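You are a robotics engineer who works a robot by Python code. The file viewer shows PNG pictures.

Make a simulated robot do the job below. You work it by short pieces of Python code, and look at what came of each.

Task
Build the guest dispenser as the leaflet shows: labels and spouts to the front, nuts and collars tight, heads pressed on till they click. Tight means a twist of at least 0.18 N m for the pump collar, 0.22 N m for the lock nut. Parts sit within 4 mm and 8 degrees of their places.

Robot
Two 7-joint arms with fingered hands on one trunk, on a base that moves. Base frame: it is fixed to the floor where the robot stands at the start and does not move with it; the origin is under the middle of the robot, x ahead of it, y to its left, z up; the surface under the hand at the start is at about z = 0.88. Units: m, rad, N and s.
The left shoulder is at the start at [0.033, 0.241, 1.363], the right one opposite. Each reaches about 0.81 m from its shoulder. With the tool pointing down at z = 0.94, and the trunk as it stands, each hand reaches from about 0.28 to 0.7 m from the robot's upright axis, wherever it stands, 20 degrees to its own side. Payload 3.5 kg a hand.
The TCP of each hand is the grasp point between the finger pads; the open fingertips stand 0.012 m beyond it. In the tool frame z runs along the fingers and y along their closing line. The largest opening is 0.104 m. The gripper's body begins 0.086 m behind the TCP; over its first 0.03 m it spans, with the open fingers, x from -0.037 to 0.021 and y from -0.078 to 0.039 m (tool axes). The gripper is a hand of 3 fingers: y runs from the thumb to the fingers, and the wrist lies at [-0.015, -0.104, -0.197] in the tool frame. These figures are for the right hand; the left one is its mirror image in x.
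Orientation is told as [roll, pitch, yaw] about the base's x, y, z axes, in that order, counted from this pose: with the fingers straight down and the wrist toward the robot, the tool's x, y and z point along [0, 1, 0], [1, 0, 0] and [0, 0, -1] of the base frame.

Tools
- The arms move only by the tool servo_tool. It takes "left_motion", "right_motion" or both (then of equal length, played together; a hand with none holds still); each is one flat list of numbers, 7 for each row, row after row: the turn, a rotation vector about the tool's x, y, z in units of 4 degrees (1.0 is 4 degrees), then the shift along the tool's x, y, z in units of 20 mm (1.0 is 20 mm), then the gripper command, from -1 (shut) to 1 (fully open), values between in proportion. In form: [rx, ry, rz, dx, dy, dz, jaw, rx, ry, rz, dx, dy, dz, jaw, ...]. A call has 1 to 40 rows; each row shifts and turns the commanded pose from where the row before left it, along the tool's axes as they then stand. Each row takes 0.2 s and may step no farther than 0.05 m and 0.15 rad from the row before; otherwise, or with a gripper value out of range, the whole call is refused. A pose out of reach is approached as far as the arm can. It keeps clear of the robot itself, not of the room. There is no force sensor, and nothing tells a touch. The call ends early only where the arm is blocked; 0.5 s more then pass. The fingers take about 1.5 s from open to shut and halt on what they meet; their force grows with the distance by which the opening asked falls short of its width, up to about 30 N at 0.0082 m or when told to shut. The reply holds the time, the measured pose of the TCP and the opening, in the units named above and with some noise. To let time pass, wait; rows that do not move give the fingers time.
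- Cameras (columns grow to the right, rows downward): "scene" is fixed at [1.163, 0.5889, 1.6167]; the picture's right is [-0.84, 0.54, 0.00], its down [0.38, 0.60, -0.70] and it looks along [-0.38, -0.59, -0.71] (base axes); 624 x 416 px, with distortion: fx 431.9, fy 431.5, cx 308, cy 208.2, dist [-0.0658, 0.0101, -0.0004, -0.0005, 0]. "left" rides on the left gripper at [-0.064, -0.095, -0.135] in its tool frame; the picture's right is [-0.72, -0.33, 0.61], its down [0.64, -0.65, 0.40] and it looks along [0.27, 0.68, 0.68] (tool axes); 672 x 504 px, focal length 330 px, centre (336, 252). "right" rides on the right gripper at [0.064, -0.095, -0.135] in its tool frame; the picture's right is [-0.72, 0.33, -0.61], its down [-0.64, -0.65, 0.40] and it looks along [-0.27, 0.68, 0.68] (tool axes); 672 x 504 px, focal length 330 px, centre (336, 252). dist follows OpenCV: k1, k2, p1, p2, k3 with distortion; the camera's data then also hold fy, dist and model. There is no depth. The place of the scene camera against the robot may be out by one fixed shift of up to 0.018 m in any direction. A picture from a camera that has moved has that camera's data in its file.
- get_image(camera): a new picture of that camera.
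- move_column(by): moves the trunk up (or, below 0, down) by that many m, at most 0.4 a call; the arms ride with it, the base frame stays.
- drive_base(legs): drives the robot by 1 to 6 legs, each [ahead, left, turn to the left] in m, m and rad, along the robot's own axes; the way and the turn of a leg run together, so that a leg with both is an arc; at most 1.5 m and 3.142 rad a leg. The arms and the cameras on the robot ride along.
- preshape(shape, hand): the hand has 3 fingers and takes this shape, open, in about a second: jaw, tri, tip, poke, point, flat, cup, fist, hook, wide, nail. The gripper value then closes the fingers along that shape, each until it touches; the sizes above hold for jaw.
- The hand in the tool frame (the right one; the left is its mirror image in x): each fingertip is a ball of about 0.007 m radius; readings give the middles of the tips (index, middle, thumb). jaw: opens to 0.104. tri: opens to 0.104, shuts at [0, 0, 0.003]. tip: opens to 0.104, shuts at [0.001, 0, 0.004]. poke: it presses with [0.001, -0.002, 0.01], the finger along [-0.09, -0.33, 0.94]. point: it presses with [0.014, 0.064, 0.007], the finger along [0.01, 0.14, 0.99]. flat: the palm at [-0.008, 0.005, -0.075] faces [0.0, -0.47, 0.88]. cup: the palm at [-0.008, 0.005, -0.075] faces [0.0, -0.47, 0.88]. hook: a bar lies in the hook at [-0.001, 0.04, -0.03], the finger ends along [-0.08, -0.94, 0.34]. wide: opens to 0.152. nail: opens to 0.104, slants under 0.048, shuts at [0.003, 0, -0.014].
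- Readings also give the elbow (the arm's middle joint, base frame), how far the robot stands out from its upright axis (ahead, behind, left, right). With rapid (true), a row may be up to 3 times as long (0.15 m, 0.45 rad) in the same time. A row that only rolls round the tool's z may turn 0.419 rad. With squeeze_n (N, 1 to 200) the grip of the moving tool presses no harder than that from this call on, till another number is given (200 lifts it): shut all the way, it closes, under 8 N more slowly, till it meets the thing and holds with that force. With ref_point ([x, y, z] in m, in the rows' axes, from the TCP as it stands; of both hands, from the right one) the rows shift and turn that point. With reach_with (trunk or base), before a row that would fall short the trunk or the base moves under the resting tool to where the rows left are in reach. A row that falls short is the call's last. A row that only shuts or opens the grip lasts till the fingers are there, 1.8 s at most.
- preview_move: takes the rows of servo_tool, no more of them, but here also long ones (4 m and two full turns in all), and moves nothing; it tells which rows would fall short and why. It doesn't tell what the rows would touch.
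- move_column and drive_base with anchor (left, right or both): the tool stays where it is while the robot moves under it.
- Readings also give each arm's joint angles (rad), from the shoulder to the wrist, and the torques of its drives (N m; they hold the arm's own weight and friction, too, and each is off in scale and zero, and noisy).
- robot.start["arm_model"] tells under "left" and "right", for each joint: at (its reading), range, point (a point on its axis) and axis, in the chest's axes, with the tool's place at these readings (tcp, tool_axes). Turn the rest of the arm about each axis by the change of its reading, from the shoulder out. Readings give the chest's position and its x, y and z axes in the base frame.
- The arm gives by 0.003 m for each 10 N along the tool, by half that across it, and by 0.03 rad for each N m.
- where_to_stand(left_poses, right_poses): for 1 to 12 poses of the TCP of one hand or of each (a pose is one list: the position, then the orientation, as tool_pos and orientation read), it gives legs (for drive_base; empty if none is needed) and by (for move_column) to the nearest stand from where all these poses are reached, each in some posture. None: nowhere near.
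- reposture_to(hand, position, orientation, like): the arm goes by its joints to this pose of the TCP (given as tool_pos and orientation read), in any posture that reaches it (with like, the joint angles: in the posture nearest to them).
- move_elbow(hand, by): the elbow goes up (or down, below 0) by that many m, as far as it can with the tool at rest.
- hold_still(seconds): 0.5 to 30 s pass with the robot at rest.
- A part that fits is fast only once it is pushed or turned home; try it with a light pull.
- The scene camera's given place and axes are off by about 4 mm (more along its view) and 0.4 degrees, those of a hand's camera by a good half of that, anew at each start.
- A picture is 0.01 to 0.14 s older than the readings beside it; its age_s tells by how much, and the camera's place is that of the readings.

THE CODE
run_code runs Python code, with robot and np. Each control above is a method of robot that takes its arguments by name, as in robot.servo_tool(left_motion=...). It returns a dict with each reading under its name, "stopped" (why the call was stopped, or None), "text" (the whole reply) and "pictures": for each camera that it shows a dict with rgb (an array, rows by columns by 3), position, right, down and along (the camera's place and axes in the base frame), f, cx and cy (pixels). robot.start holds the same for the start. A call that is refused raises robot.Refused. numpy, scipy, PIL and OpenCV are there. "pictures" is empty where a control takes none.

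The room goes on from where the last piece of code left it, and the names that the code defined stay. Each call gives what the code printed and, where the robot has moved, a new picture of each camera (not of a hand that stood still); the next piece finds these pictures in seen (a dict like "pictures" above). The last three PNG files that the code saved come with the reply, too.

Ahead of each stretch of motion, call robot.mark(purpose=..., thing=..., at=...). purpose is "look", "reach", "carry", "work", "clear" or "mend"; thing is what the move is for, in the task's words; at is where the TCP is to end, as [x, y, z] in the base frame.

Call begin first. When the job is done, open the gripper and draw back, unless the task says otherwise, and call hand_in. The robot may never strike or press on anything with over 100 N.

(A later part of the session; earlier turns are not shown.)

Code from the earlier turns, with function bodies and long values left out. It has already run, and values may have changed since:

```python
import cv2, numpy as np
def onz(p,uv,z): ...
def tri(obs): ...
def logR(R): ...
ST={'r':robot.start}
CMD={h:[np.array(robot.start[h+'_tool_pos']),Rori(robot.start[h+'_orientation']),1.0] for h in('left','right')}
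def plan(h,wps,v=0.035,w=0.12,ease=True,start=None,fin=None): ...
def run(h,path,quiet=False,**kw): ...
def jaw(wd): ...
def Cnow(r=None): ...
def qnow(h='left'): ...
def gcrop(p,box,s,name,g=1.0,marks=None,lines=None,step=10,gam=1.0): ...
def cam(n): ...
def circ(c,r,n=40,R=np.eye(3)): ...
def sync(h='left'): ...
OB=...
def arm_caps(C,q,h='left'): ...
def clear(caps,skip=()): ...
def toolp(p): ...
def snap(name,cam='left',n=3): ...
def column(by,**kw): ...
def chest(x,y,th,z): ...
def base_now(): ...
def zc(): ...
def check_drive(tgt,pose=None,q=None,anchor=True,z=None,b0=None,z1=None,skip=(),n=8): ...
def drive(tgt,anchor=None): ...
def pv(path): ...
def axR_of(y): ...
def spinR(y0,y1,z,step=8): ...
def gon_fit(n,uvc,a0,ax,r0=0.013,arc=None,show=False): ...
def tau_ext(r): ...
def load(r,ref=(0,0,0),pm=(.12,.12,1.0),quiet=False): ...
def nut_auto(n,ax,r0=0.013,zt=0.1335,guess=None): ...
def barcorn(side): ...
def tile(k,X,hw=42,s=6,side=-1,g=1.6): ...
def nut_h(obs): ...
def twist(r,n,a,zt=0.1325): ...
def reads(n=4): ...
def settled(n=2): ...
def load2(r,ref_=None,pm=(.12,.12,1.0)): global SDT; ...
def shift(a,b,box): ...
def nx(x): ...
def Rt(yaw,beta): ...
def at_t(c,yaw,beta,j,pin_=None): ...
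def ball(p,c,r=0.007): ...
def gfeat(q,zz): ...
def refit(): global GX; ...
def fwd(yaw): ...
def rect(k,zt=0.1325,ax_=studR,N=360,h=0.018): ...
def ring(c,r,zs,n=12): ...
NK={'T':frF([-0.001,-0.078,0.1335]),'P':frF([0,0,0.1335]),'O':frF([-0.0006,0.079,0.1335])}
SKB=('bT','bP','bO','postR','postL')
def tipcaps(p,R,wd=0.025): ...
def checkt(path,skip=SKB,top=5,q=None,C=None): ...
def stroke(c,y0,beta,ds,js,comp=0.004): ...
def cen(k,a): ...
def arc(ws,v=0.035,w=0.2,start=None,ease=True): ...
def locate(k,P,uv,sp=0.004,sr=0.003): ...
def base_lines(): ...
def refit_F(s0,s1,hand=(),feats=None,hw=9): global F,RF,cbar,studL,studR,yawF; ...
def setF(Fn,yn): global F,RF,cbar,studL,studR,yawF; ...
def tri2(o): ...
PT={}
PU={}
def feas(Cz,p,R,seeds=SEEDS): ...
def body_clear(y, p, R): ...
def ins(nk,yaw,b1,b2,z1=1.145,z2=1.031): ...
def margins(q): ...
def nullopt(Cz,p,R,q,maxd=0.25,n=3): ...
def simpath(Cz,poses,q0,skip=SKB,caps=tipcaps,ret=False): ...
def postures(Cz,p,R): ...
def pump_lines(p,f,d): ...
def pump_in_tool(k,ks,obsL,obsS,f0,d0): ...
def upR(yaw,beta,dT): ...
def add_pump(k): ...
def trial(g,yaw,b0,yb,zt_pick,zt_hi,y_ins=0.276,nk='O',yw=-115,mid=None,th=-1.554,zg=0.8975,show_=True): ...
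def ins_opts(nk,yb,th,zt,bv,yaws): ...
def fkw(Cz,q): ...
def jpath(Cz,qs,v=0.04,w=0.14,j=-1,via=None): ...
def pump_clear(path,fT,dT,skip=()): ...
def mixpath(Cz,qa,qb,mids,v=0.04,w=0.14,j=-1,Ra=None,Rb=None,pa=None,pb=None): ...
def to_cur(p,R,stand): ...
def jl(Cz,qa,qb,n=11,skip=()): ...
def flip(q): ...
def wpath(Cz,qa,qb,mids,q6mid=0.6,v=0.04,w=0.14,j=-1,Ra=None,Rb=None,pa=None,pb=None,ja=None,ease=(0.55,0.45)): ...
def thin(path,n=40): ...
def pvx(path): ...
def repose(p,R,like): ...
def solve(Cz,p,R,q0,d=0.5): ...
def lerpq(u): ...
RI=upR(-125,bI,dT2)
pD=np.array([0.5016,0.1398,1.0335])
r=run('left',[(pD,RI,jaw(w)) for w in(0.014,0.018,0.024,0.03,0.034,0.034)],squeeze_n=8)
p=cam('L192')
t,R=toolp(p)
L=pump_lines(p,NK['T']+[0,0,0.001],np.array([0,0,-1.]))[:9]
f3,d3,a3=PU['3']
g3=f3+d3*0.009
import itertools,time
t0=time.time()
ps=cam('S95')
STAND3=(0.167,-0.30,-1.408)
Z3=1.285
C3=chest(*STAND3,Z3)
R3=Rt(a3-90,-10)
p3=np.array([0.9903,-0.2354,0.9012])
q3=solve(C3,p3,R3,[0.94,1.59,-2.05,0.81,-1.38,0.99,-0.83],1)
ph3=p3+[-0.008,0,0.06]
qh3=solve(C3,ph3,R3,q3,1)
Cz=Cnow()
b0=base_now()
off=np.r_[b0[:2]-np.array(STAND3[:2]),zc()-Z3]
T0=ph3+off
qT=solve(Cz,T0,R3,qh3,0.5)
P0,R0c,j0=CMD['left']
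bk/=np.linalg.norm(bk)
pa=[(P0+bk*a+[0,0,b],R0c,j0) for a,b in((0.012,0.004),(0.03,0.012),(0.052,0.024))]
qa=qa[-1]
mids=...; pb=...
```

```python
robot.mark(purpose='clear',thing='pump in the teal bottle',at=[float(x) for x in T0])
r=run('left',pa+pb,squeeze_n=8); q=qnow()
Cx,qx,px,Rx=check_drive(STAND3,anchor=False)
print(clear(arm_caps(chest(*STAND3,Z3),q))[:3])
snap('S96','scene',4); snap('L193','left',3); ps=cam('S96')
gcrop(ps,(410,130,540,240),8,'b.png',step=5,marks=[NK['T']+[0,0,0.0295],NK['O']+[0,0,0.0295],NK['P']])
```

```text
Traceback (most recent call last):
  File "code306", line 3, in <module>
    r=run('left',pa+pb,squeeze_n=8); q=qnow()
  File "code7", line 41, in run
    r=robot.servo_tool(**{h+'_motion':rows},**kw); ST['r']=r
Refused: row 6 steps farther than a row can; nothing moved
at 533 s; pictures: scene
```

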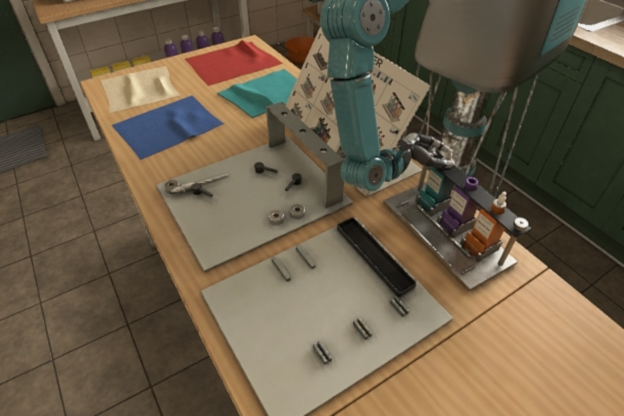

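```python
def maxstep(path):
    pp=[CMD['left']]+list(path); return max(np.linalg.norm(b[0]-a[0]) for a,b in zip(pp,pp[1:])),max(np.linalg.norm(logR(a[1].T@b[1])) for a,b in zip(pp,pp[1:]))
pb=mixpath(Cz,qa,qT,mids,v=0.042,w=0.135,j=jaw(0.046),Ra=R0c,Rb=R3,pa=pa[-1][0],pb=T0); print(len(pb),maxstep(pa+pb),pv(pa+pb))
r=run('left',pa+pb,squeeze_n=8); q=qnow()
Cx,qx,px,Rx=check_drive(STAND3,anchor=False)
print(clear(arm_caps(chest(*STAND3,Z3),q))[:3])
snap('S96','scene',4); snap('L193','left',3); ps=cam('S96')
gcrop(ps,(410,130,540,240),8,'b.png',step=5,marks=[NK['T']+[0,0,0.0295],NK['O']+[0,0,0.0295],NK['P']])
```

```text
23 (np.float64(0.0258608406772487), np.float64(0.1402193036902348)) every row is in reach
t 538.4 stop: None | left [ 0.9801 -0.0059  1.0981] [-0.171  0.003  1.529] w 0.0438 | err mm [-0.4 -0.6 -0.5] mrad [-3.  4.  2.]
   q [0.209, 1.689, -1.107, 0.965, -1.539, 1.211, -0.735] tau [2.27, 15.57, 2.39, -3.0, -0.46, 0.41, 0.12] el [0.7058, -0.0172, 1.4338] chest [0.166, -0.0748, 1.4236]
  drive: worst (0.219, 'upper', 'leaflet', np.float64(0.165), True) max x 0.167 ik True q [ 0.2   1.7  -1.13  0.98 -1.52  1.19 -0.73] tool [ 0.9823 -0.2354  1.0986]
[(0.079, 'upper', 'leaflet'), (0.165, 'fore', 'legR'), (0.166, 'fore', 'beam')]
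at 538 s; pictures: scene, left, b.png
```

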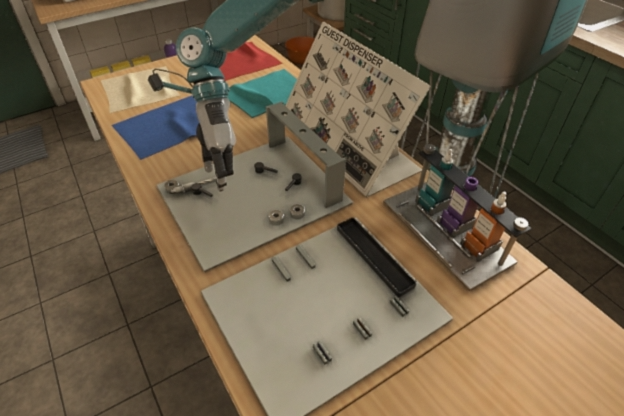

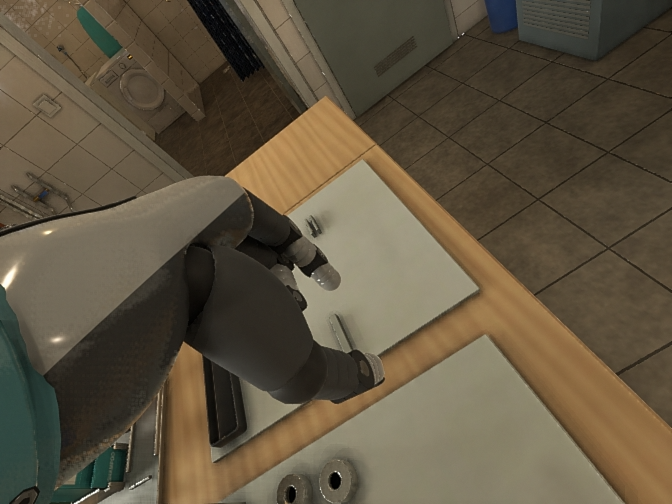

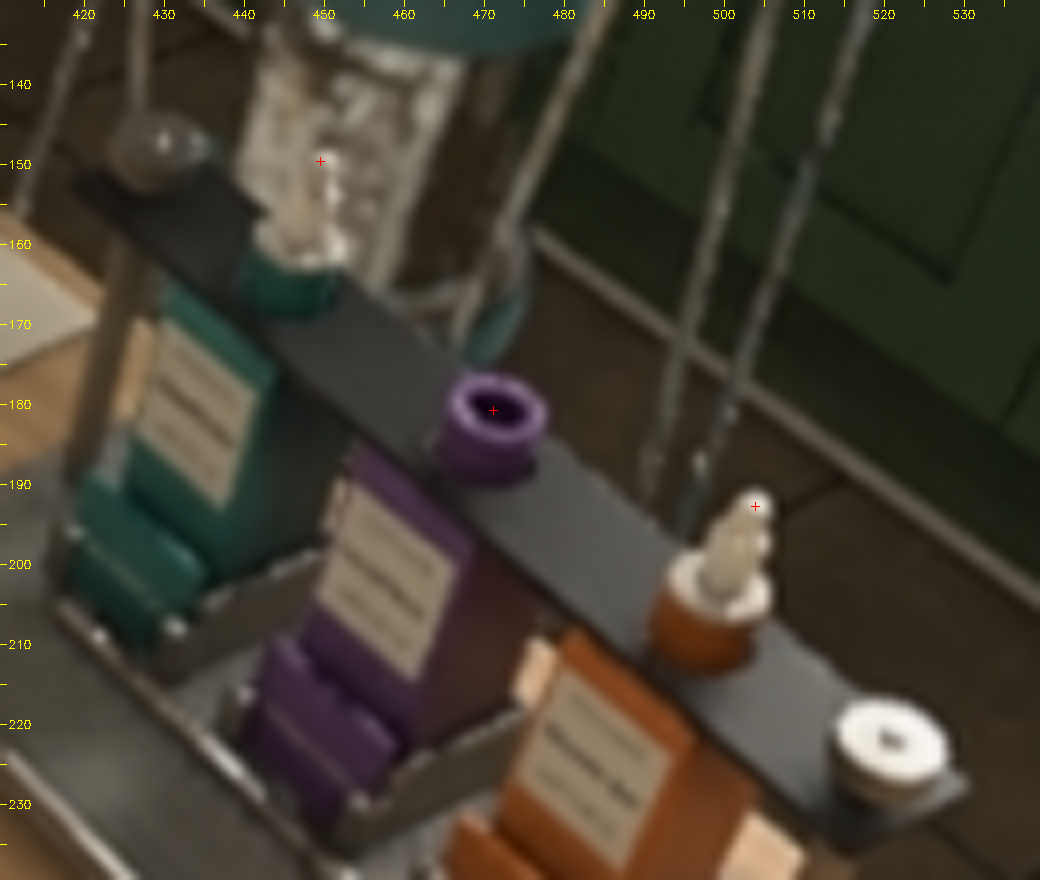

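```python
robot.mark(purpose='reach',thing='third pump',at=[float(x) for x in ph3])
r=drive(STAND3)
r=column(Z3-zc()); sync(); print(r['robot x, y, heading'],CMD['left'][0])
snap('L194','left',4); p=cam('L194')
L=pump_lines(p,*PU['3'][:2])+[circ(PT['c3'],0.017),circ(PT['h3'],0.013)]
gcrop(p,(300,280,520,500),4.5,'a.png',lines=L)
```

```text
base [0.1656, -0.3009, -1.407]
t 540.8 stop: None | left [ 0.9837 -0.2377  1.0976] [-0.175  0.004  1.53 ] w 0.0438 | err mm [0. 0. 0.] mrad [0. 0. 0.]
   q [0.209, 1.691, -1.107, 0.967, -1.539, 1.211, -0.731] tau [1.76, 15.32, 2.36, -3.06, -0.43, 0.32, 0.06] el [0.7079, -0.2506, 1.4369] chest [0.1691, -0.3059, 1.4235]
t 543.0 stop: None | left [ 0.9834 -0.2375  0.9599] [-0.175  0.004  1.53 ] w 0.0438 | err mm [-0.3  0.2  0.8] mrad [0. 0. 0.]
   q [-0.037, 1.763, -1.021, 1.009, -1.353, 1.077, -0.747] tau [2.11, 14.85, 1.81, -3.78, -0.53, 0.45, 0.08] el [0.7131, -0.2787, 1.3156] chest [0.1716, -0.3264, 1.2843]
   chest axes [[0.1618, -0.9842, -0.0724], [0.9868, 0.1622, 0.0], [0.0118, -0.0715, 0.9974]] right [-0.1103, -0.8127, 1.1196]
[0.1656, -0.3011, -1.407] [ 0.9834 -0.2375  0.9599]
at 543 s; pictures: scene, right, left, a.png
```

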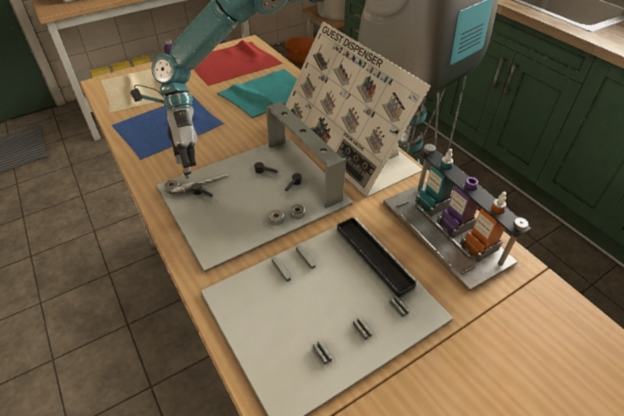

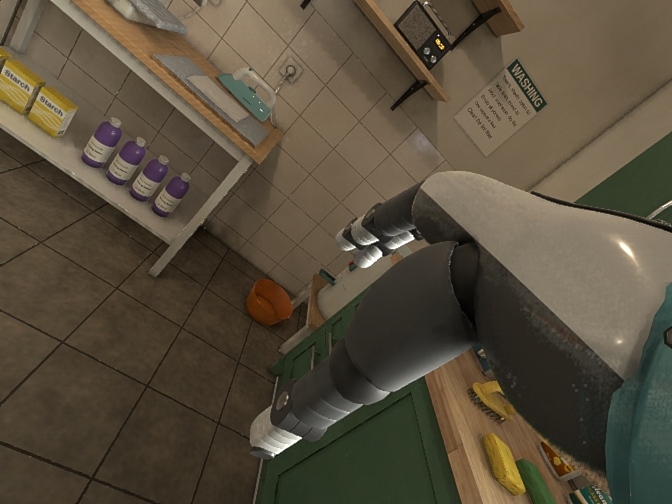

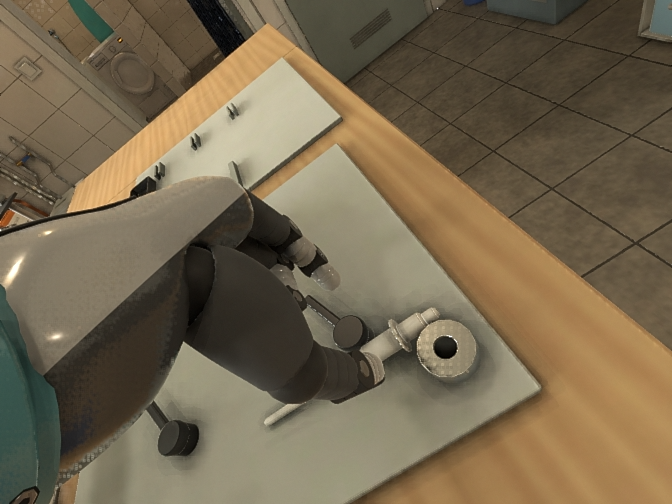

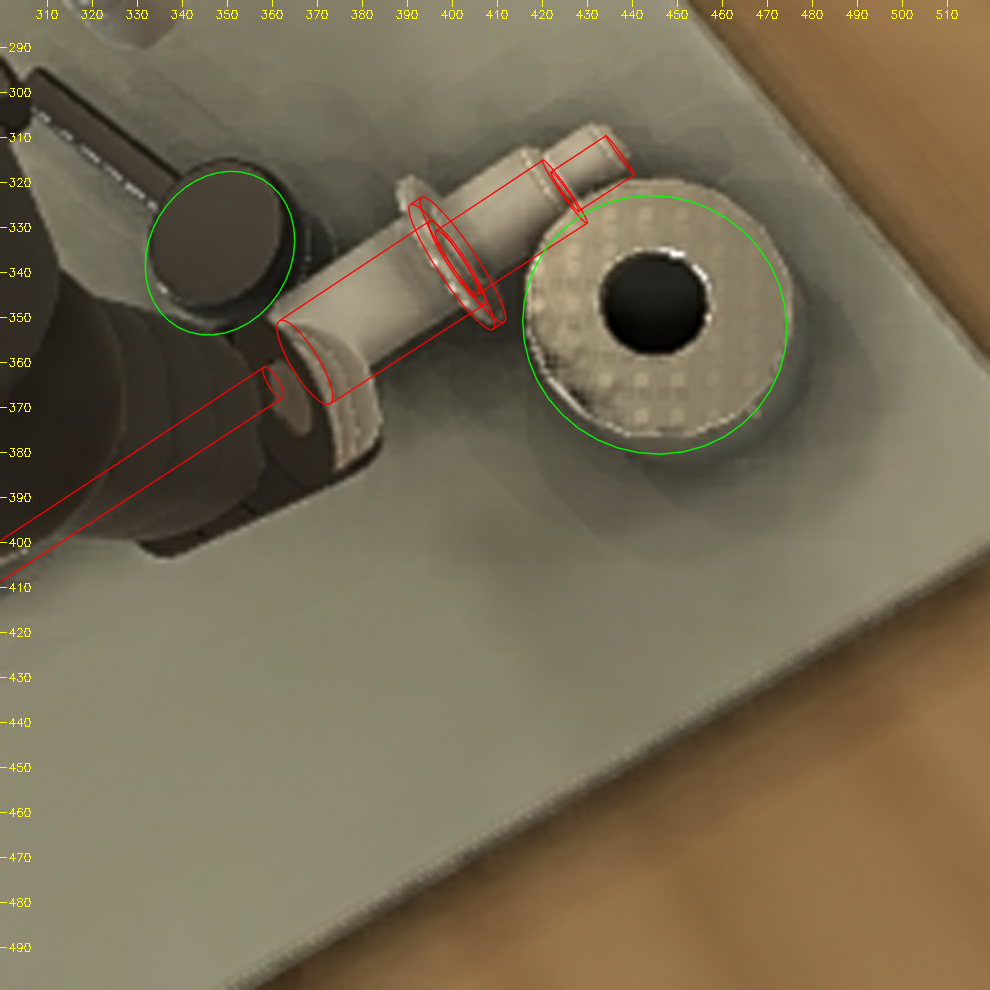

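```python
pa_,pb_=cam('L194'),cam('L185')
ob={'c3':((445,346.7),(575.3,156.5)),'h3':((347.5,331.5),(491,246.5)),'fl':((399.5,335.5),(530.3,199.5)),'top':((436,311.5),(531,157.5))}
for k,(a,b) in ob.items():
    print(k,tri([(pa_,a),(pb_,b)]),[np.round(onz(pa_,a,z),4) for z in {'c3':(0.9037,),'h3':(0.9054,),'fl':(0.8997,),'top':(0.902,)}[k]])
print(toolp(pa_)[0])
```

```text
c3 (array([ 1.0186, -0.2593,  0.903 ]), [array([0.6, 1.7]), array([-2.1, -0.2])]) [array([ 1.0189, -0.2585,  0.9037])]
h3 (array([ 0.9691, -0.2149,  0.9058]), [array([0.6, 1.9]), array([-2.4, -0.7])]) [array([ 0.9692, -0.2131,  0.9054])]
fl (array([ 0.9985, -0.2357,  0.9003]), [array([0.4, 1.2]), array([-1.5, -0.3])]) [array([ 0.9986, -0.2346,  0.8997])]
top (array([ 1.027 , -0.2366,  0.9014]), [array([0.5, 1.3]), array([-1.5, -0.2])]) [array([ 1.0272, -0.236 ,  0.902 ])]
[ 0.9841 -0.2369  0.9602]
at 543 s; pictures: none, as the robot has not moved
```

```python
p3=np.array([0.9894,-0.2342,0.9012]); PU['3']=(np.array([0.9986,-0.2346,0.8997]),np.array([-0.9966,0.0437,-0.078]),a3)
PT['h3']=np.array([0.9692,-0.2137,0.9056]); PT['c3']=np.array([1.0188,-0.2588,0.9035])
robot.mark(purpose='reach',thing='third pump',at=[float(x) for x in p3])
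pc=p3+[0.0008,0,0]
path=plan('left',[(pc+[-0.001,0,0.028],R3,jaw(0.044)),(pc,R3,jaw(0.044))],v=0.018)
print(simpath(Cnow(),path,qnow()),pv(path)); r=run('left',path); print(r['left_fingertips'])
snap('L195','left',4); p=cam('L195'); t,R=toolp(p); print(t)
L=pump_lines(p,*PU['3'][:2])+[circ(PT['c3'],0.017),circ(PT['h3'],0.0115)]
gcrop(p,(250,220,470,420),4.5,'a.png',lines=L)
```

```text
((0.73, 4, 4), 'step 0.06', (0.068, 'upper', 'leaflet', 4), array([ 0.27,  1.53, -1.2 ,  0.78, -1.51,  1.11, -0.79])) every row is in reach
t 544.5 stop: None | left [ 0.9906 -0.2349  0.902 ] [-0.175  0.002  1.53 ] w 0.0441 | err mm [ 0.4 -0.7  0.8] mrad [-2. -0.  3.]
   q [0.009, 1.52, -0.892, 0.766, -1.552, 1.127, -0.791] tau [1.89, 15.04, 1.99, -3.22, -0.51, 0.44, 0.04] el [0.7085, -0.2742, 1.246] chest [0.1715, -0.3268, 1.2842]
[[-0.0002, 0.0292, 0.0032], [0.0094, -0.0032, -0.0465], [0.0002, -0.0291, 0.0025]]
[ 0.9906 -0.2346  0.9019]
at 545 s; pictures: scene, left, a.png
```

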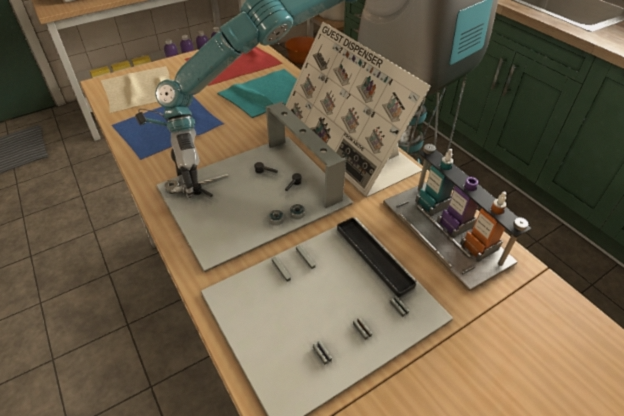

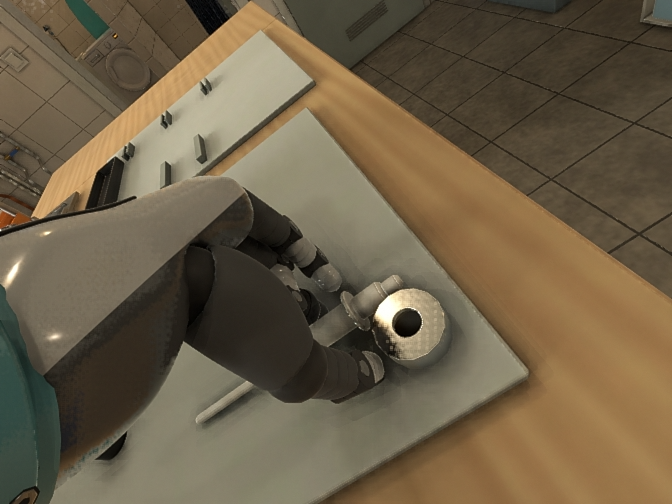

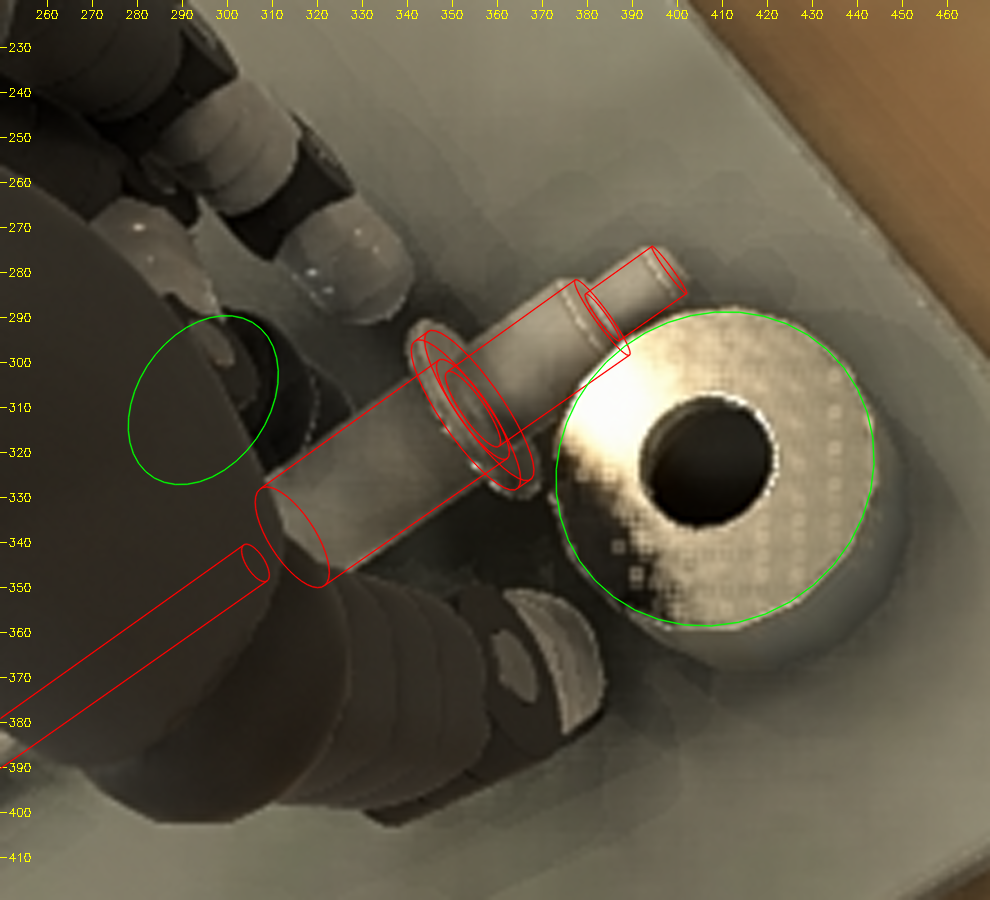

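```python
pc=CMD['left'][0]+[-0.0018,0.0002,-0.0008]
r=run('left',[(pc,R3,jaw(0.036)),(pc,R3,jaw(0.026)),(pc,R3,jaw(0.021)),(pc,R3,-1)],squeeze_n=8); print(r['left_fingertips'])
snap('L196','left',4); p=cam('L196'); t,R=toolp(p); print(t)
L=pump_lines(p,*PU['3'][:2])+[circ(PT['c3'],0.017),circ(PT['h3'],0.0115)]
gcrop(p,(180,220,470,440),3.8,'a.png',lines=L)
```

```text
t 547.2 stop: None | left [ 0.9889 -0.2339  0.9007] [-0.175  0.002  1.53 ] w 0.0143 | err mm [0.5 0.1 0.3] mrad [-2. -0.  3.]
   q [-0.005, 1.531, -0.901, 0.789, -1.538, 1.115, -0.777] tau [1.39, 15.42, 1.73, -3.13, -0.43, 0.38, 0.07] el [0.7101, -0.2693, 1.2498] chest [0.1716, -0.3268, 1.2842]
[[-0.0007, 0.0123, 0.0044], [0.0089, -0.0033, -0.0532], [0.0008, -0.0127, 0.0022]]
[ 0.989  -0.234   0.9005]
at 547 s; pictures: scene, left, a.png
```

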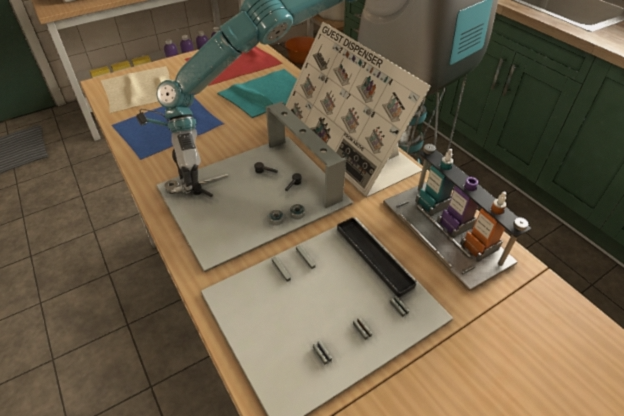

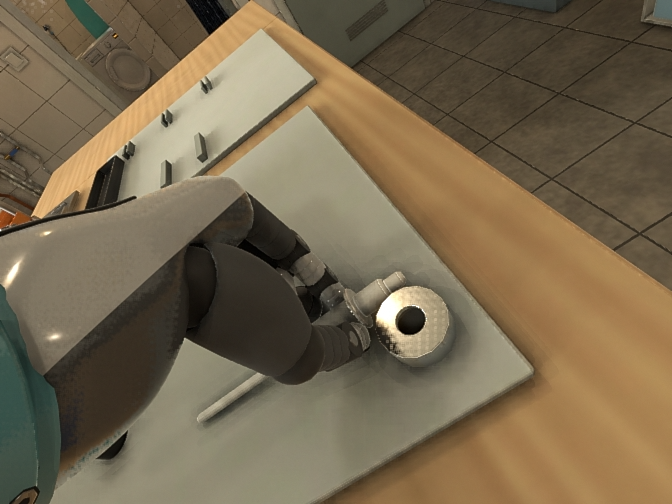

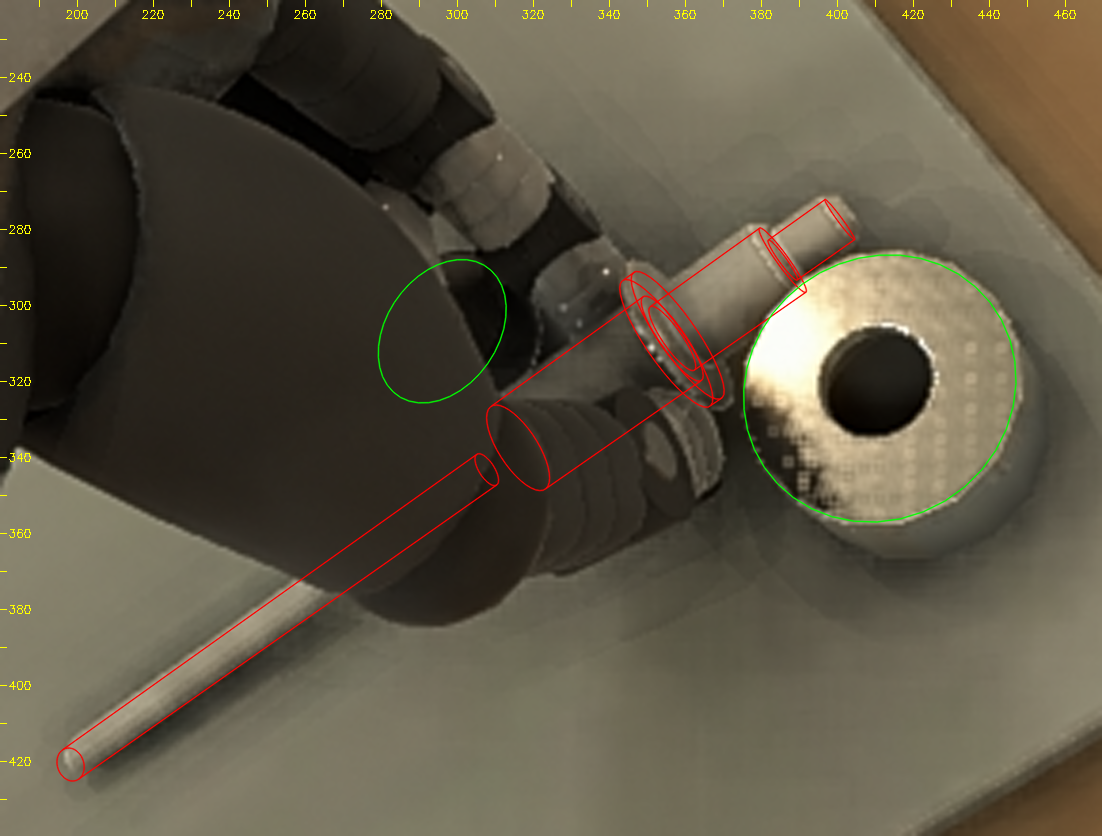

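```python
P0=CMD['left'][0]
robot.mark(purpose='carry',thing='third pump to the purple bottle',at=[0.5078,0.2181,1.146])
r=run('left',[(P0+[0,0,0.008],R3,-1),(P0+[0,0,0.024],R3,-1),(P0+[-0.004,0,0.045],R3,-1),(P0+[-0.01,0,0.06],R3,-1)],squeeze_n=8); print(r['left_fingertips'])
snap('L197','left',4); snap('S97','scene',4); p=cam('L197'); ps=cam('S97'); t,R=toolp(p)
fT3=R3.T@(PU['3'][0]-np.array([0.989,-0.234,0.9005])); dT3=R3.T@PU['3'][1]; print(fT3,dT3)
gcrop(p,(180,240,440,440),4,'a.png',lines=pump_lines(p,t+R@fT3,R@dT3))
gcrop(ps,(160,130,250,200),11,'b.png',step=5,marks=[t+R@fT3,t+R@(fT3+dT3*0.121),t+R@(fT3-dT3*0.0285)])
```

```text
t 548.5 stop: None | left [ 0.9779 -0.2347  0.9611] [-0.173 -0.002  1.528] w 0.013 | err mm [-0.5 -0.7  0.7] mrad [2. 1. 1.]
   q [-0.066, 1.789, -1.038, 1.051, -1.325, 1.045, -0.731] tau [2.27, 14.61, 1.49, -3.79, -0.41, 0.51, 0.03] el [0.7082, -0.2771, 1.322] chest [0.1717, -0.3268, 1.2842]
[[-0.0013, 0.0109, 0.0026], [0.0089, -0.003, -0.0582], [0.0008, -0.0127, 0.0022]]
[-0.0093 -0.0002  0.0025] [ 0.9959  0.     -0.0964]
at 549 s; pictures: scene, left, a.png, b.png
```

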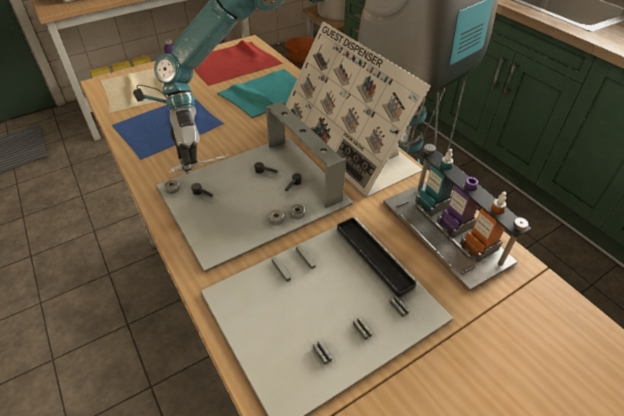

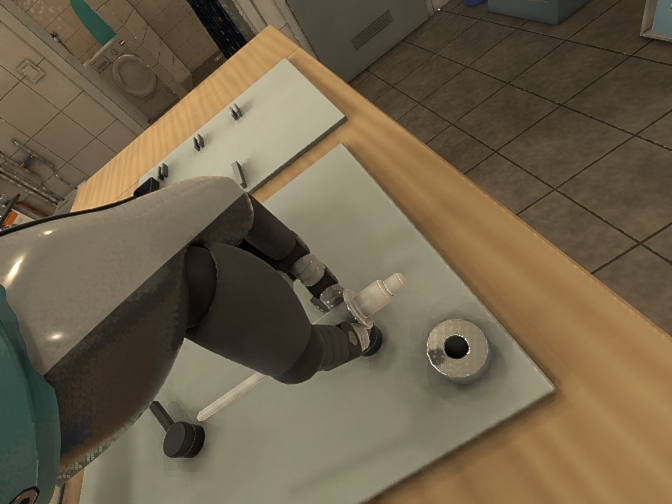

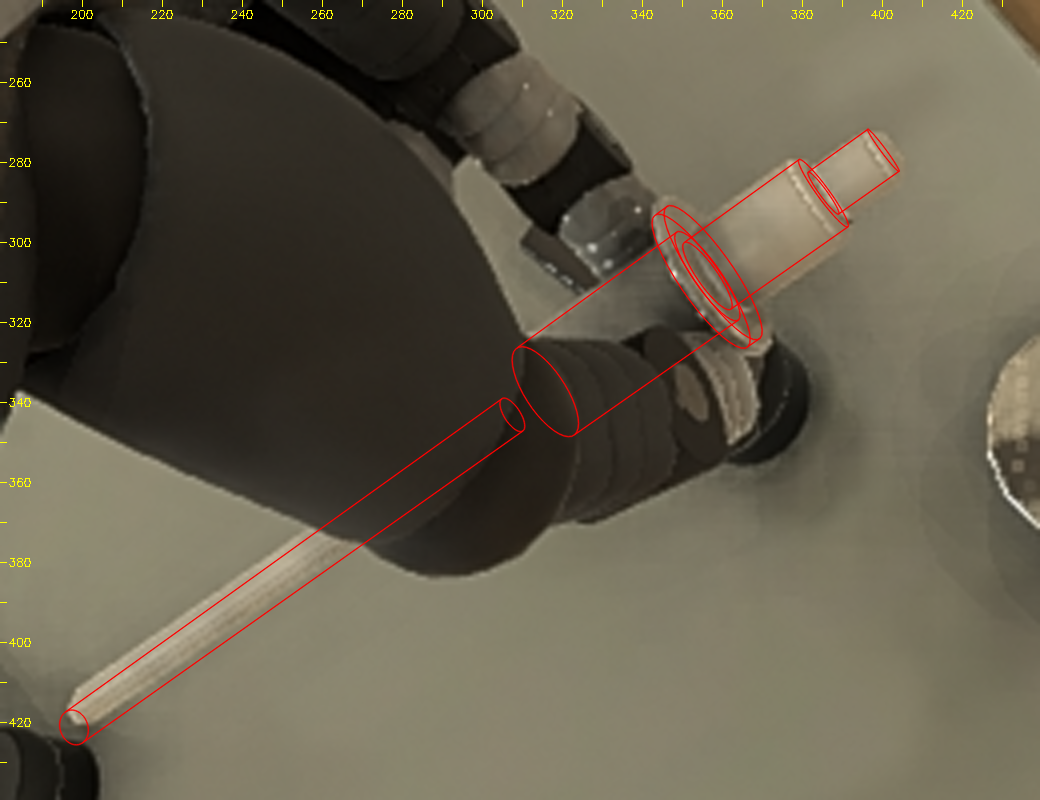

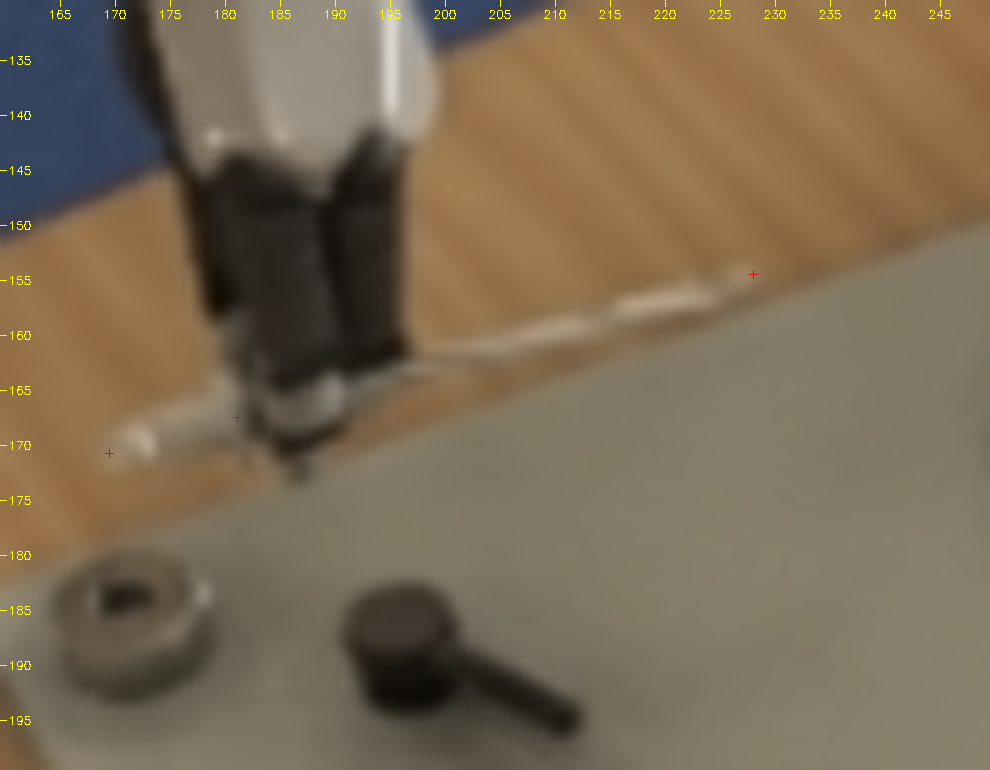

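```python
fT3,dT3=pump_in_tool('L197','S97',{'top':(401,277),'sh':(386,287.5),'fl':(357,308.5),'tip':(200,416)},{'tip':(228.3,155.3),'top':(169.5,170.5),'j':(195.5,163.3)},fT3,dT3)
bI=-90+np.degrees(np.arctan2(dT3[2],dT3[0])); print(bI); tipT=fT3+dT3*0.121
for z in(1.36,1.42):
  for y in(-0.03,0.04,0.11):
    for yw in(-120,-130,-140):
        C_=chest(0.167,y,-1.408,z); RI=upR(yw,bI,dT3); pH=NK['P']+[0,0,0.014]-RI@tipT; pD=np.r_[pH[:2],1.0335]
        qa_=solve(C_,pH,RI,[-0.25,1.7,-1.73,1.68,-0.04,1.5,1.]); qb_=solve(C_,pD,RI,[-0.25,1.3,-1.73,1.3,-0.04,1.6,1.])
        if qa_ is None or qb_ is None: print(z,y,yw,None); continue
        print(z,y,yw,np.round(qa_,2),np.round(qb_,2),clear(tipcaps(pD,RI,0.034)+arm_caps(C_,qb_),SKB)[:2],clear(tipcaps(pD,RI,0.034),[k for k in OB if k not in('bT','bP','bO')])[0])
```

```text
flange [-9.7 -0.1  2.4] dir [ 0.996  0.024 -0.086] res [ 0.1  0.4 -0.   0.3 -0.3 -0.8 -0.1  0.3  0.5  0.  -0.  -0.4 -1.2  1. ]
-94.93209922108502
1.36 -0.03 -120 [-0.39  1.58 -1.79  1.49 -0.06  1.68  0.99] [-0.33  1.21 -1.74  1.02 -0.    1.79  1.12] [(0.001, 'midt', 'bar'), (0.01, 'idx', 'nT')] (0.003, 'idx', 'bT')
1.36 -0.03 -130 [-0.35  1.65 -1.71  1.61 -0.22  1.56  1.12] [-0.24  1.29 -1.73  1.17 -0.17  1.65  1.21] [(-0.001, 'midt', 'bar'), (0.003, 'idx', 'pT')] (-0.002, 'idx', 'bT')
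1.36 -0.03 -140 [-0.28  1.71 -1.67  1.73 -0.39  1.46  1.27] [-0.17  1.35 -1.69  1.31 -0.36  1.54  1.33] [(-0.003, 'midt', 'bar'), (-0.001, 'idx', 'pT')] (-0.007, 'midt', 'bT')
1.36 0.04 -120 [-0.26  1.7  -1.7   1.66 -0.07  1.65  1.22] [-0.22  1.33 -1.64  1.23 -0.04  1.71  1.32] [(0.001, 'midt', 'bar'), (0.01, 'idx', 'nT')] (0.003, 'idx', 'bT')
1.36 0.04 -130 [-0.26  1.75 -1.58  1.74 -0.22  1.57  1.35] [-0.09  1.38 -1.67  1.33 -0.2   1.62  1.41] [(-0.001, 'midt', 'bar'), (0.003, 'idx', 'pT')] (-0.002, 'idx', 'bT')
1.36 0.04 -140 [-0.24  1.78 -1.48  1.83 -0.37  1.51  1.48] [-0.01  1.4  -1.66  1.42 -0.38  1.56  1.53] [(-0.003, 'midt', 'bar'), (-0.001, 'idx', 'pT')] (-0.007, 'midt', 'bT')
1.36 0.11 -120 [-0.17  1.77 -1.55  1.77 -0.04  1.63  1.46] [-0.12  1.4  -1.53  1.35 -0.05  1.66  1.52] [(0.001, 'midt', 'bar'), (0.01, 'idx', 'nT')] (0.003, 'idx', 'bT')
1.36 0.11 -130 [-0.19  1.79 -1.41  1.82 -0.18  1.58  1.58] [ 0.03  1.41 -1.59  1.41 -0.21  1.62  1.62] [(-0.001, 'midt', 'bar'), (0.003, 'idx', 'pT')] (-0.002, 'idx', 'bT')
1.36 0.11 -140 [-0.22  1.8  -1.27  1.88 -0.32  1.55  1.7 ] [ 0.15  1.41 -1.6   1.47 -0.38  1.59  1.74] [(-0.003, 'midt', 'bar'), (-0.001, 'idx', 'pT')] (-0.007, 'midt', 'bT')
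1.42 -0.03 -120 None
1.42 -0.03 -130 [-0.28  1.48 -1.71  1.42 -0.2   1.59  1.2 ] [-0.19  1.04 -1.8   0.8  -0.1   1.79  1.21] [(-0.001, 'midt', 'bar'), (0.003, 'idx', 'pT')] (-0.002, 'idx', 'bT')
1.42 -0.03 -140 [-0.21  1.53 -1.67  1.54 -0.38  1.49  1.34] [-0.09  1.12 -1.8   0.98 -0.28  1.64  1.3 ] [(-0.003, 'midt', 'bar'), (-0.001, 'idx', 'pT')] (-0.007, 'midt', 'bT')
1.42 0.04 -120 [-0.24  1.52 -1.66  1.47 -0.05  1.66  1.3 ] [-0.16  1.09 -1.71  0.88  0.01  1.83  1.34] [(0.001, 'midt', 'bar'), (0.01, 'idx', 'nT')] (0.003, 'idx', 'bT')
1.42 0.04 -130 [-0.2   1.56 -1.58  1.55 -0.22  1.59  1.42] [-0.04  1.14 -1.75  1.   -0.14  1.73  1.4 ] [(-0.001, 'midt', 'bar'), (0.003, 'idx', 'pT')] (-0.002, 'idx', 'bT')
1.42 0.04 -140 [-0.13  1.59 -1.54  1.64 -0.39  1.53  1.56] [ 0.08  1.18 -1.8   1.11 -0.3   1.64  1.48] [(-0.003, 'midt', 'bar'), (-0.001, 'idx', 'pT')] (-0.007, 'midt', 'bT')
1.42 0.11 -120 [-0.14  1.58 -1.53  1.57 -0.04  1.63  1.52] [-0.02  1.16 -1.66  1.03 -0.01  1.76  1.52] [(0.001, 'midt', 'bar'), (0.01, 'idx', 'nT')] (0.003, 'idx', 'bT')
1.42 0.11 -130 [-0.07  1.59 -1.48  1.63 -0.21  1.59  1.65] [ 0.13  1.18 -1.74  1.09 -0.15  1.7   1.58] [(-0.001, 'midt', 'bar'), (0.003, 'idx', 'pT')] (-0.002, 'idx', 'bT')
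1.42 0.11 -140 [-0.02  1.59 -1.42  1.68 -0.37  1.58  1.78] [ 0.26  1.18 -1.81  1.16 -0.3   1.66  1.65] [(-0.003, 'midt', 'bar'), (-0.001, 'idx', 'pT')] (-0.007, 'midt', 'bT')
at 549 s; pictures: none, as the robot has not moved
```

```python
for z,y in((1.36,0.08),(1.36,0.14),(1.33,0.1)):
    for yw in(-100,-108,-115):
      for b in(bI,bI+3):
        C_=chest(0.167,y,-1.408,z); RI=upR(yw,b,dT3); pH=NK['P']+[0,0,0.014]-RI@tipT; pD=np.r_[(NK['P']-RI@(fT3+dT3*0.026))[:2],1.036]
        qa_=solve(C_,pH,RI,[-0.25,1.7,-1.73,1.68,-0.04,1.5,1.]); qb_=solve(C_,pD,RI,[-0.25,1.3,-1.73,1.3,-0.04,1.6,1.])
        if qa_ is None or qb_ is None: print(z,y,yw,None); continue
        print(z,y,yw,round(b),np.round(qb_,2),clear(tipcaps(pD,RI,0.034)+arm_caps(C_,qb_),SKB)[:2],clear(tipcaps(pD,RI,0.034),[k for k in OB if k not in('bT','bP','bO')])[0])
```

```text
1.36 0.08 -100 -95 [-0.62  1.28 -1.21  1.2   0.19  1.82  1.36] [(0.012, 'midt', 'bar'), (0.016, 'th', 'bar')] (0.01, 'idx2', 'bP')
1.36 0.08 -100 -92 [-0.59  1.33 -1.29  1.25  0.22  1.78  1.29] [(0.013, 'midt', 'bar'), (0.017, 'idx2', 'nP')] (0.01, 'idx2', 'bP')
1.36 0.08 -108 -95 [-0.44  1.33 -1.37  1.24  0.1   1.77  1.37] [(0.008, 'midt', 'bar'), (0.016, 'idx2', 'nP')] (0.01, 'idx2', 'bP')
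1.36 0.08 -108 -92 [-0.36  1.37 -1.49  1.29  0.14  1.72  1.31] [(0.01, 'midt', 'bar'), (0.016, 'idx2', 'nP')] (0.01, 'idx2', 'bP')
1.36 0.08 -115 -95 [-0.25  1.37 -1.53  1.29  0.03  1.71  1.4 ] [(0.005, 'midt', 'bar'), (0.015, 'idx', 'nT')] (0.008, 'idx', 'bT')
1.36 0.08 -115 -92 [-0.23  1.4  -1.56  1.33  0.04  1.66  1.35] [(0.007, 'midt', 'bar'), (0.015, 'idx', 'pT')] (0.009, 'idx', 'bT')
1.36 0.14 -100 -95 [-0.45  1.37 -1.29  1.34  0.24  1.72  1.46] [(0.012, 'midt', 'bar'), (0.016, 'th', 'bar')] (0.01, 'idx2', 'bP')
1.36 0.14 -100 -92 [-0.36  1.41 -1.41  1.38  0.27  1.68  1.39] [(0.013, 'midt', 'bar'), (0.017, 'idx2', 'nP')] (0.01, 'idx2', 'bP')
1.36 0.14 -108 -95 [-0.28  1.39 -1.4   1.36  0.13  1.69  1.51] [(0.008, 'midt', 'bar'), (0.016, 'idx2', 'nP')] (0.01, 'idx2', 'bP')
1.36 0.14 -108 -92 [-0.22  1.43 -1.48  1.4   0.15  1.64  1.46] [(0.01, 'midt', 'bar'), (0.016, 'idx2', 'nP')] (0.01, 'idx2', 'bP')
1.36 0.14 -115 -95 [-0.15  1.41 -1.47  1.38  0.03  1.66  1.56] [(0.005, 'midt', 'bar'), (0.015, 'idx', 'nT')] (0.008, 'idx', 'bT')
1.36 0.14 -115 -92 [-0.12  1.45 -1.5   1.42  0.04  1.61  1.52] [(0.007, 'midt', 'bar'), (0.015, 'idx', 'pT')] (0.009, 'idx', 'bT')
1.33 0.1 -100 -95 [-0.52  1.42 -1.37  1.38  0.25  1.78  1.3 ] [(0.012, 'midt', 'bar'), (0.016, 'th', 'bar')] (0.01, 'idx2', 'bP')
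1.33 0.1 -100 -92 [-0.43  1.46 -1.49  1.42  0.27  1.74  1.24] [(0.013, 'midt', 'bar'), (0.017, 'idx2', 'nP')] (0.01, 'idx2', 'bP')
1.33 0.1 -108 -95 [-0.31  1.46 -1.52  1.41  0.14  1.72  1.35] [(0.008, 'midt', 'bar'), (0.016, 'idx2', 'nP')] (0.01, 'idx2', 'bP')
1.33 0.1 -108 -92 [-0.28  1.49 -1.56  1.45  0.16  1.68  1.3 ] [(0.01, 'midt', 'bar'), (0.016, 'idx2', 'nP')] (0.01, 'idx2', 'bP')
1.33 0.1 -115 -95 [-0.2   1.49 -1.55  1.45  0.03  1.67  1.41] [(0.005, 'midt', 'bar'), (0.015, 'idx', 'nT')] (0.008, 'idx', 'bT')
1.33 0.1 -115 -92 [-0.17  1.52 -1.59  1.49  0.04  1.63  1.37] [(0.007, 'midt', 'bar'), (0.015, 'idx', 'pT')] (0.009, 'idx', 'bT')
at 549 s; pictures: none, as the robot has not moved
```

```python
r=column(1.37-zc()); sync()
ST4=(0.167,0.13,-1.408)
Cx,qx,px,Rx=check_drive(ST4,anchor=False)
r=drive(ST4); print(r['left_fingertips'])
Cz=Cnow(); q=qnow(); RI=upR(-106,bI+1.5,dT3); pH=NK['P']+[0,0,0.014]-RI@tipT; qH=solve(Cz,pH,RI,[-0.25,1.7,-1.5,1.68,0.1,1.6,1.4]); print(pH,np.round(qH,2))
P0,R0c,_=CMD['left']
pc_=mixpath(Cz,q,qH,[(0.35,(0.84,0.215,1.11)),(0.72,(0.64,0.225,1.165))],v=0.04,w=0.135,Ra=R0c,Rb=RI,pa=P0,pb=pH); print(len(pc_),maxstep(pc_),simpath(Cz,pc_,q),pump_clear(pc_[:-1],fT3,dT3,SKB))
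dn=[(pH-[0,0,0.028*i],RI,-1) for i in(1,2,3,4)]; print(pv(pc_+dn))
```

```text
t 550.1 stop: None | left [ 0.9779 -0.2341  1.0456] [-0.173 -0.002  1.528] w 0.013 | err mm [-0.5 -0.1 -0.6] mrad [2. 1. 1.]
   q [-0.183, 1.773, -0.923, 1.025, -1.342, 1.082, -0.726] tau [2.49, 15.34, 1.15, -3.29, -0.36, 0.36, 0.06] el [0.7106, -0.2692, 1.4027] chest [0.1685, -0.3137, 1.3707]
   chest axes [[0.1621, -0.9862, -0.0339], [0.9868, 0.1622, 0.0], [0.0055, -0.0334, 0.9994]] right [-0.1118, -0.8142, 1.2032]
  drive: worst (0.168, 'upper', 'leaflet', np.float64(0.166), True) max x 0.167 ik True q [-0.18  1.77 -0.93  1.02 -1.34  1.07 -0.73] tool [0.9793 0.1963 1.0456]
base [0.17, 0.137, -1.416]
t 552.9 stop: None | left [0.9802 0.1964 1.0467] [-0.172 -0.001  1.519] w 0.013 | err mm [0. 0. 0.] mrad [0. 0. 0.]
   q [-0.182, 1.773, -0.923, 1.026, -1.342, 1.08, -0.726] tau [1.56, 14.84, 1.62, -3.5, -0.56, 0.53, 0.13] el [0.7131, 0.1655, 1.4025] chest [0.1708, 0.1243, 1.3696]
[[-0.0013, 0.0109, 0.0026], [0.0089, -0.003, -0.0582], [0.0008, -0.0127, 0.0022]]
[0.5066 0.2186 1.1473] [-0.07  1.74 -1.73  1.75  0.17  1.65  1.37]
25 (np.float64(0.02706212014591633), np.float64(0.1493961561455754)) ((0.26, 6, 16), 'step 0.13', (0.084, 'midt', 'pT', 24), array([-0.09,  1.74, -1.71,  1.75,  0.17,  1.65,  1.37])) (0.012, 'pump', 'nP', 23)
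every row is in reach
at 553 s; pictures: scene, right, left
```

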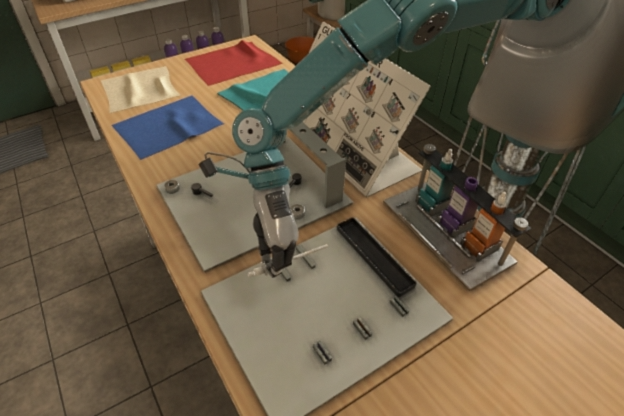

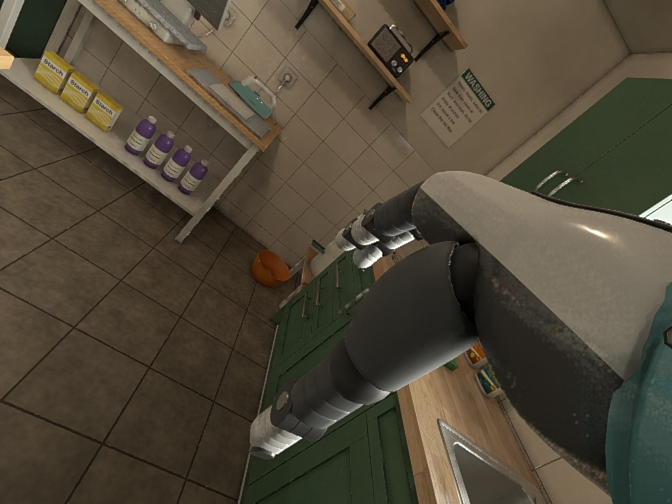

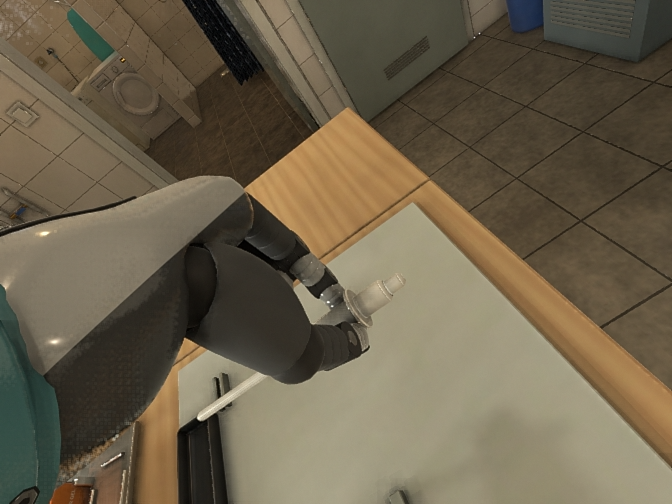

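```python
pc_=mixpath(Cz,q,qH,[(0.35,(0.84,0.215,1.11)),(0.72,(0.64,0.225,1.17))],v=0.04,w=0.13,Ra=R0c,Rb=RI,pa=P0,pb=pH); print(len(pc_),maxstep(pc_),pv(pc_+dn))
r=run('left',pc_,squeeze_n=8); print(r['left_fingertips'])
snap('L198','left',4); snap('S98','scene',4); p=cam('L198'); ps=cam('S98'); t,R=toolp(p); print(t,t+R@tipT,R@dT3)
L=pump_lines(p,t+R@fT3,R@dT3)+[circ(NK[k],rr) for k in 'P' for rr in(0.012,0.0083)]
gcrop(p,(130,340,290,500),6,'a.png',lines=L)
gcrop(ps,(440,110,520,210),10,'b.png',step=5,marks=[t+R@fT3,t+R@(fT3+dT3*0.121),t+R@(fT3-dT3*0.0285),NK['P']])
```

```text
26 (np.float64(0.02426149596294741), np.float64(0.1412874270079887)) every row is in reach
t 558.7 stop: None | left [0.5075 0.219  1.1483] [-1.629  0.022 -1.849] w 0.012 | err mm [0.9 0.4 1. ] mrad [-3. -1.  1.]
   q [-0.456, 1.74, -1.4, 1.747, 0.22, 1.66, 1.307] tau [-0.42, 9.23, -1.28, 0.1, -0.18, 1.13, 0.03] el [0.7103, 0.1764, 1.3876] chest [0.1703, 0.1253, 1.3715]
[[-0.0013, 0.0106, 0.0042], [0.0077, -0.0017, -0.0591], [-0.001, -0.0142, 0.0033]]
[0.5074 0.2189 1.1477] [0.5088 0.2181 1.0366] [ 0.0262 -0.01   -0.9996]
at 559 s; pictures: scene, left, a.png, b.png
```

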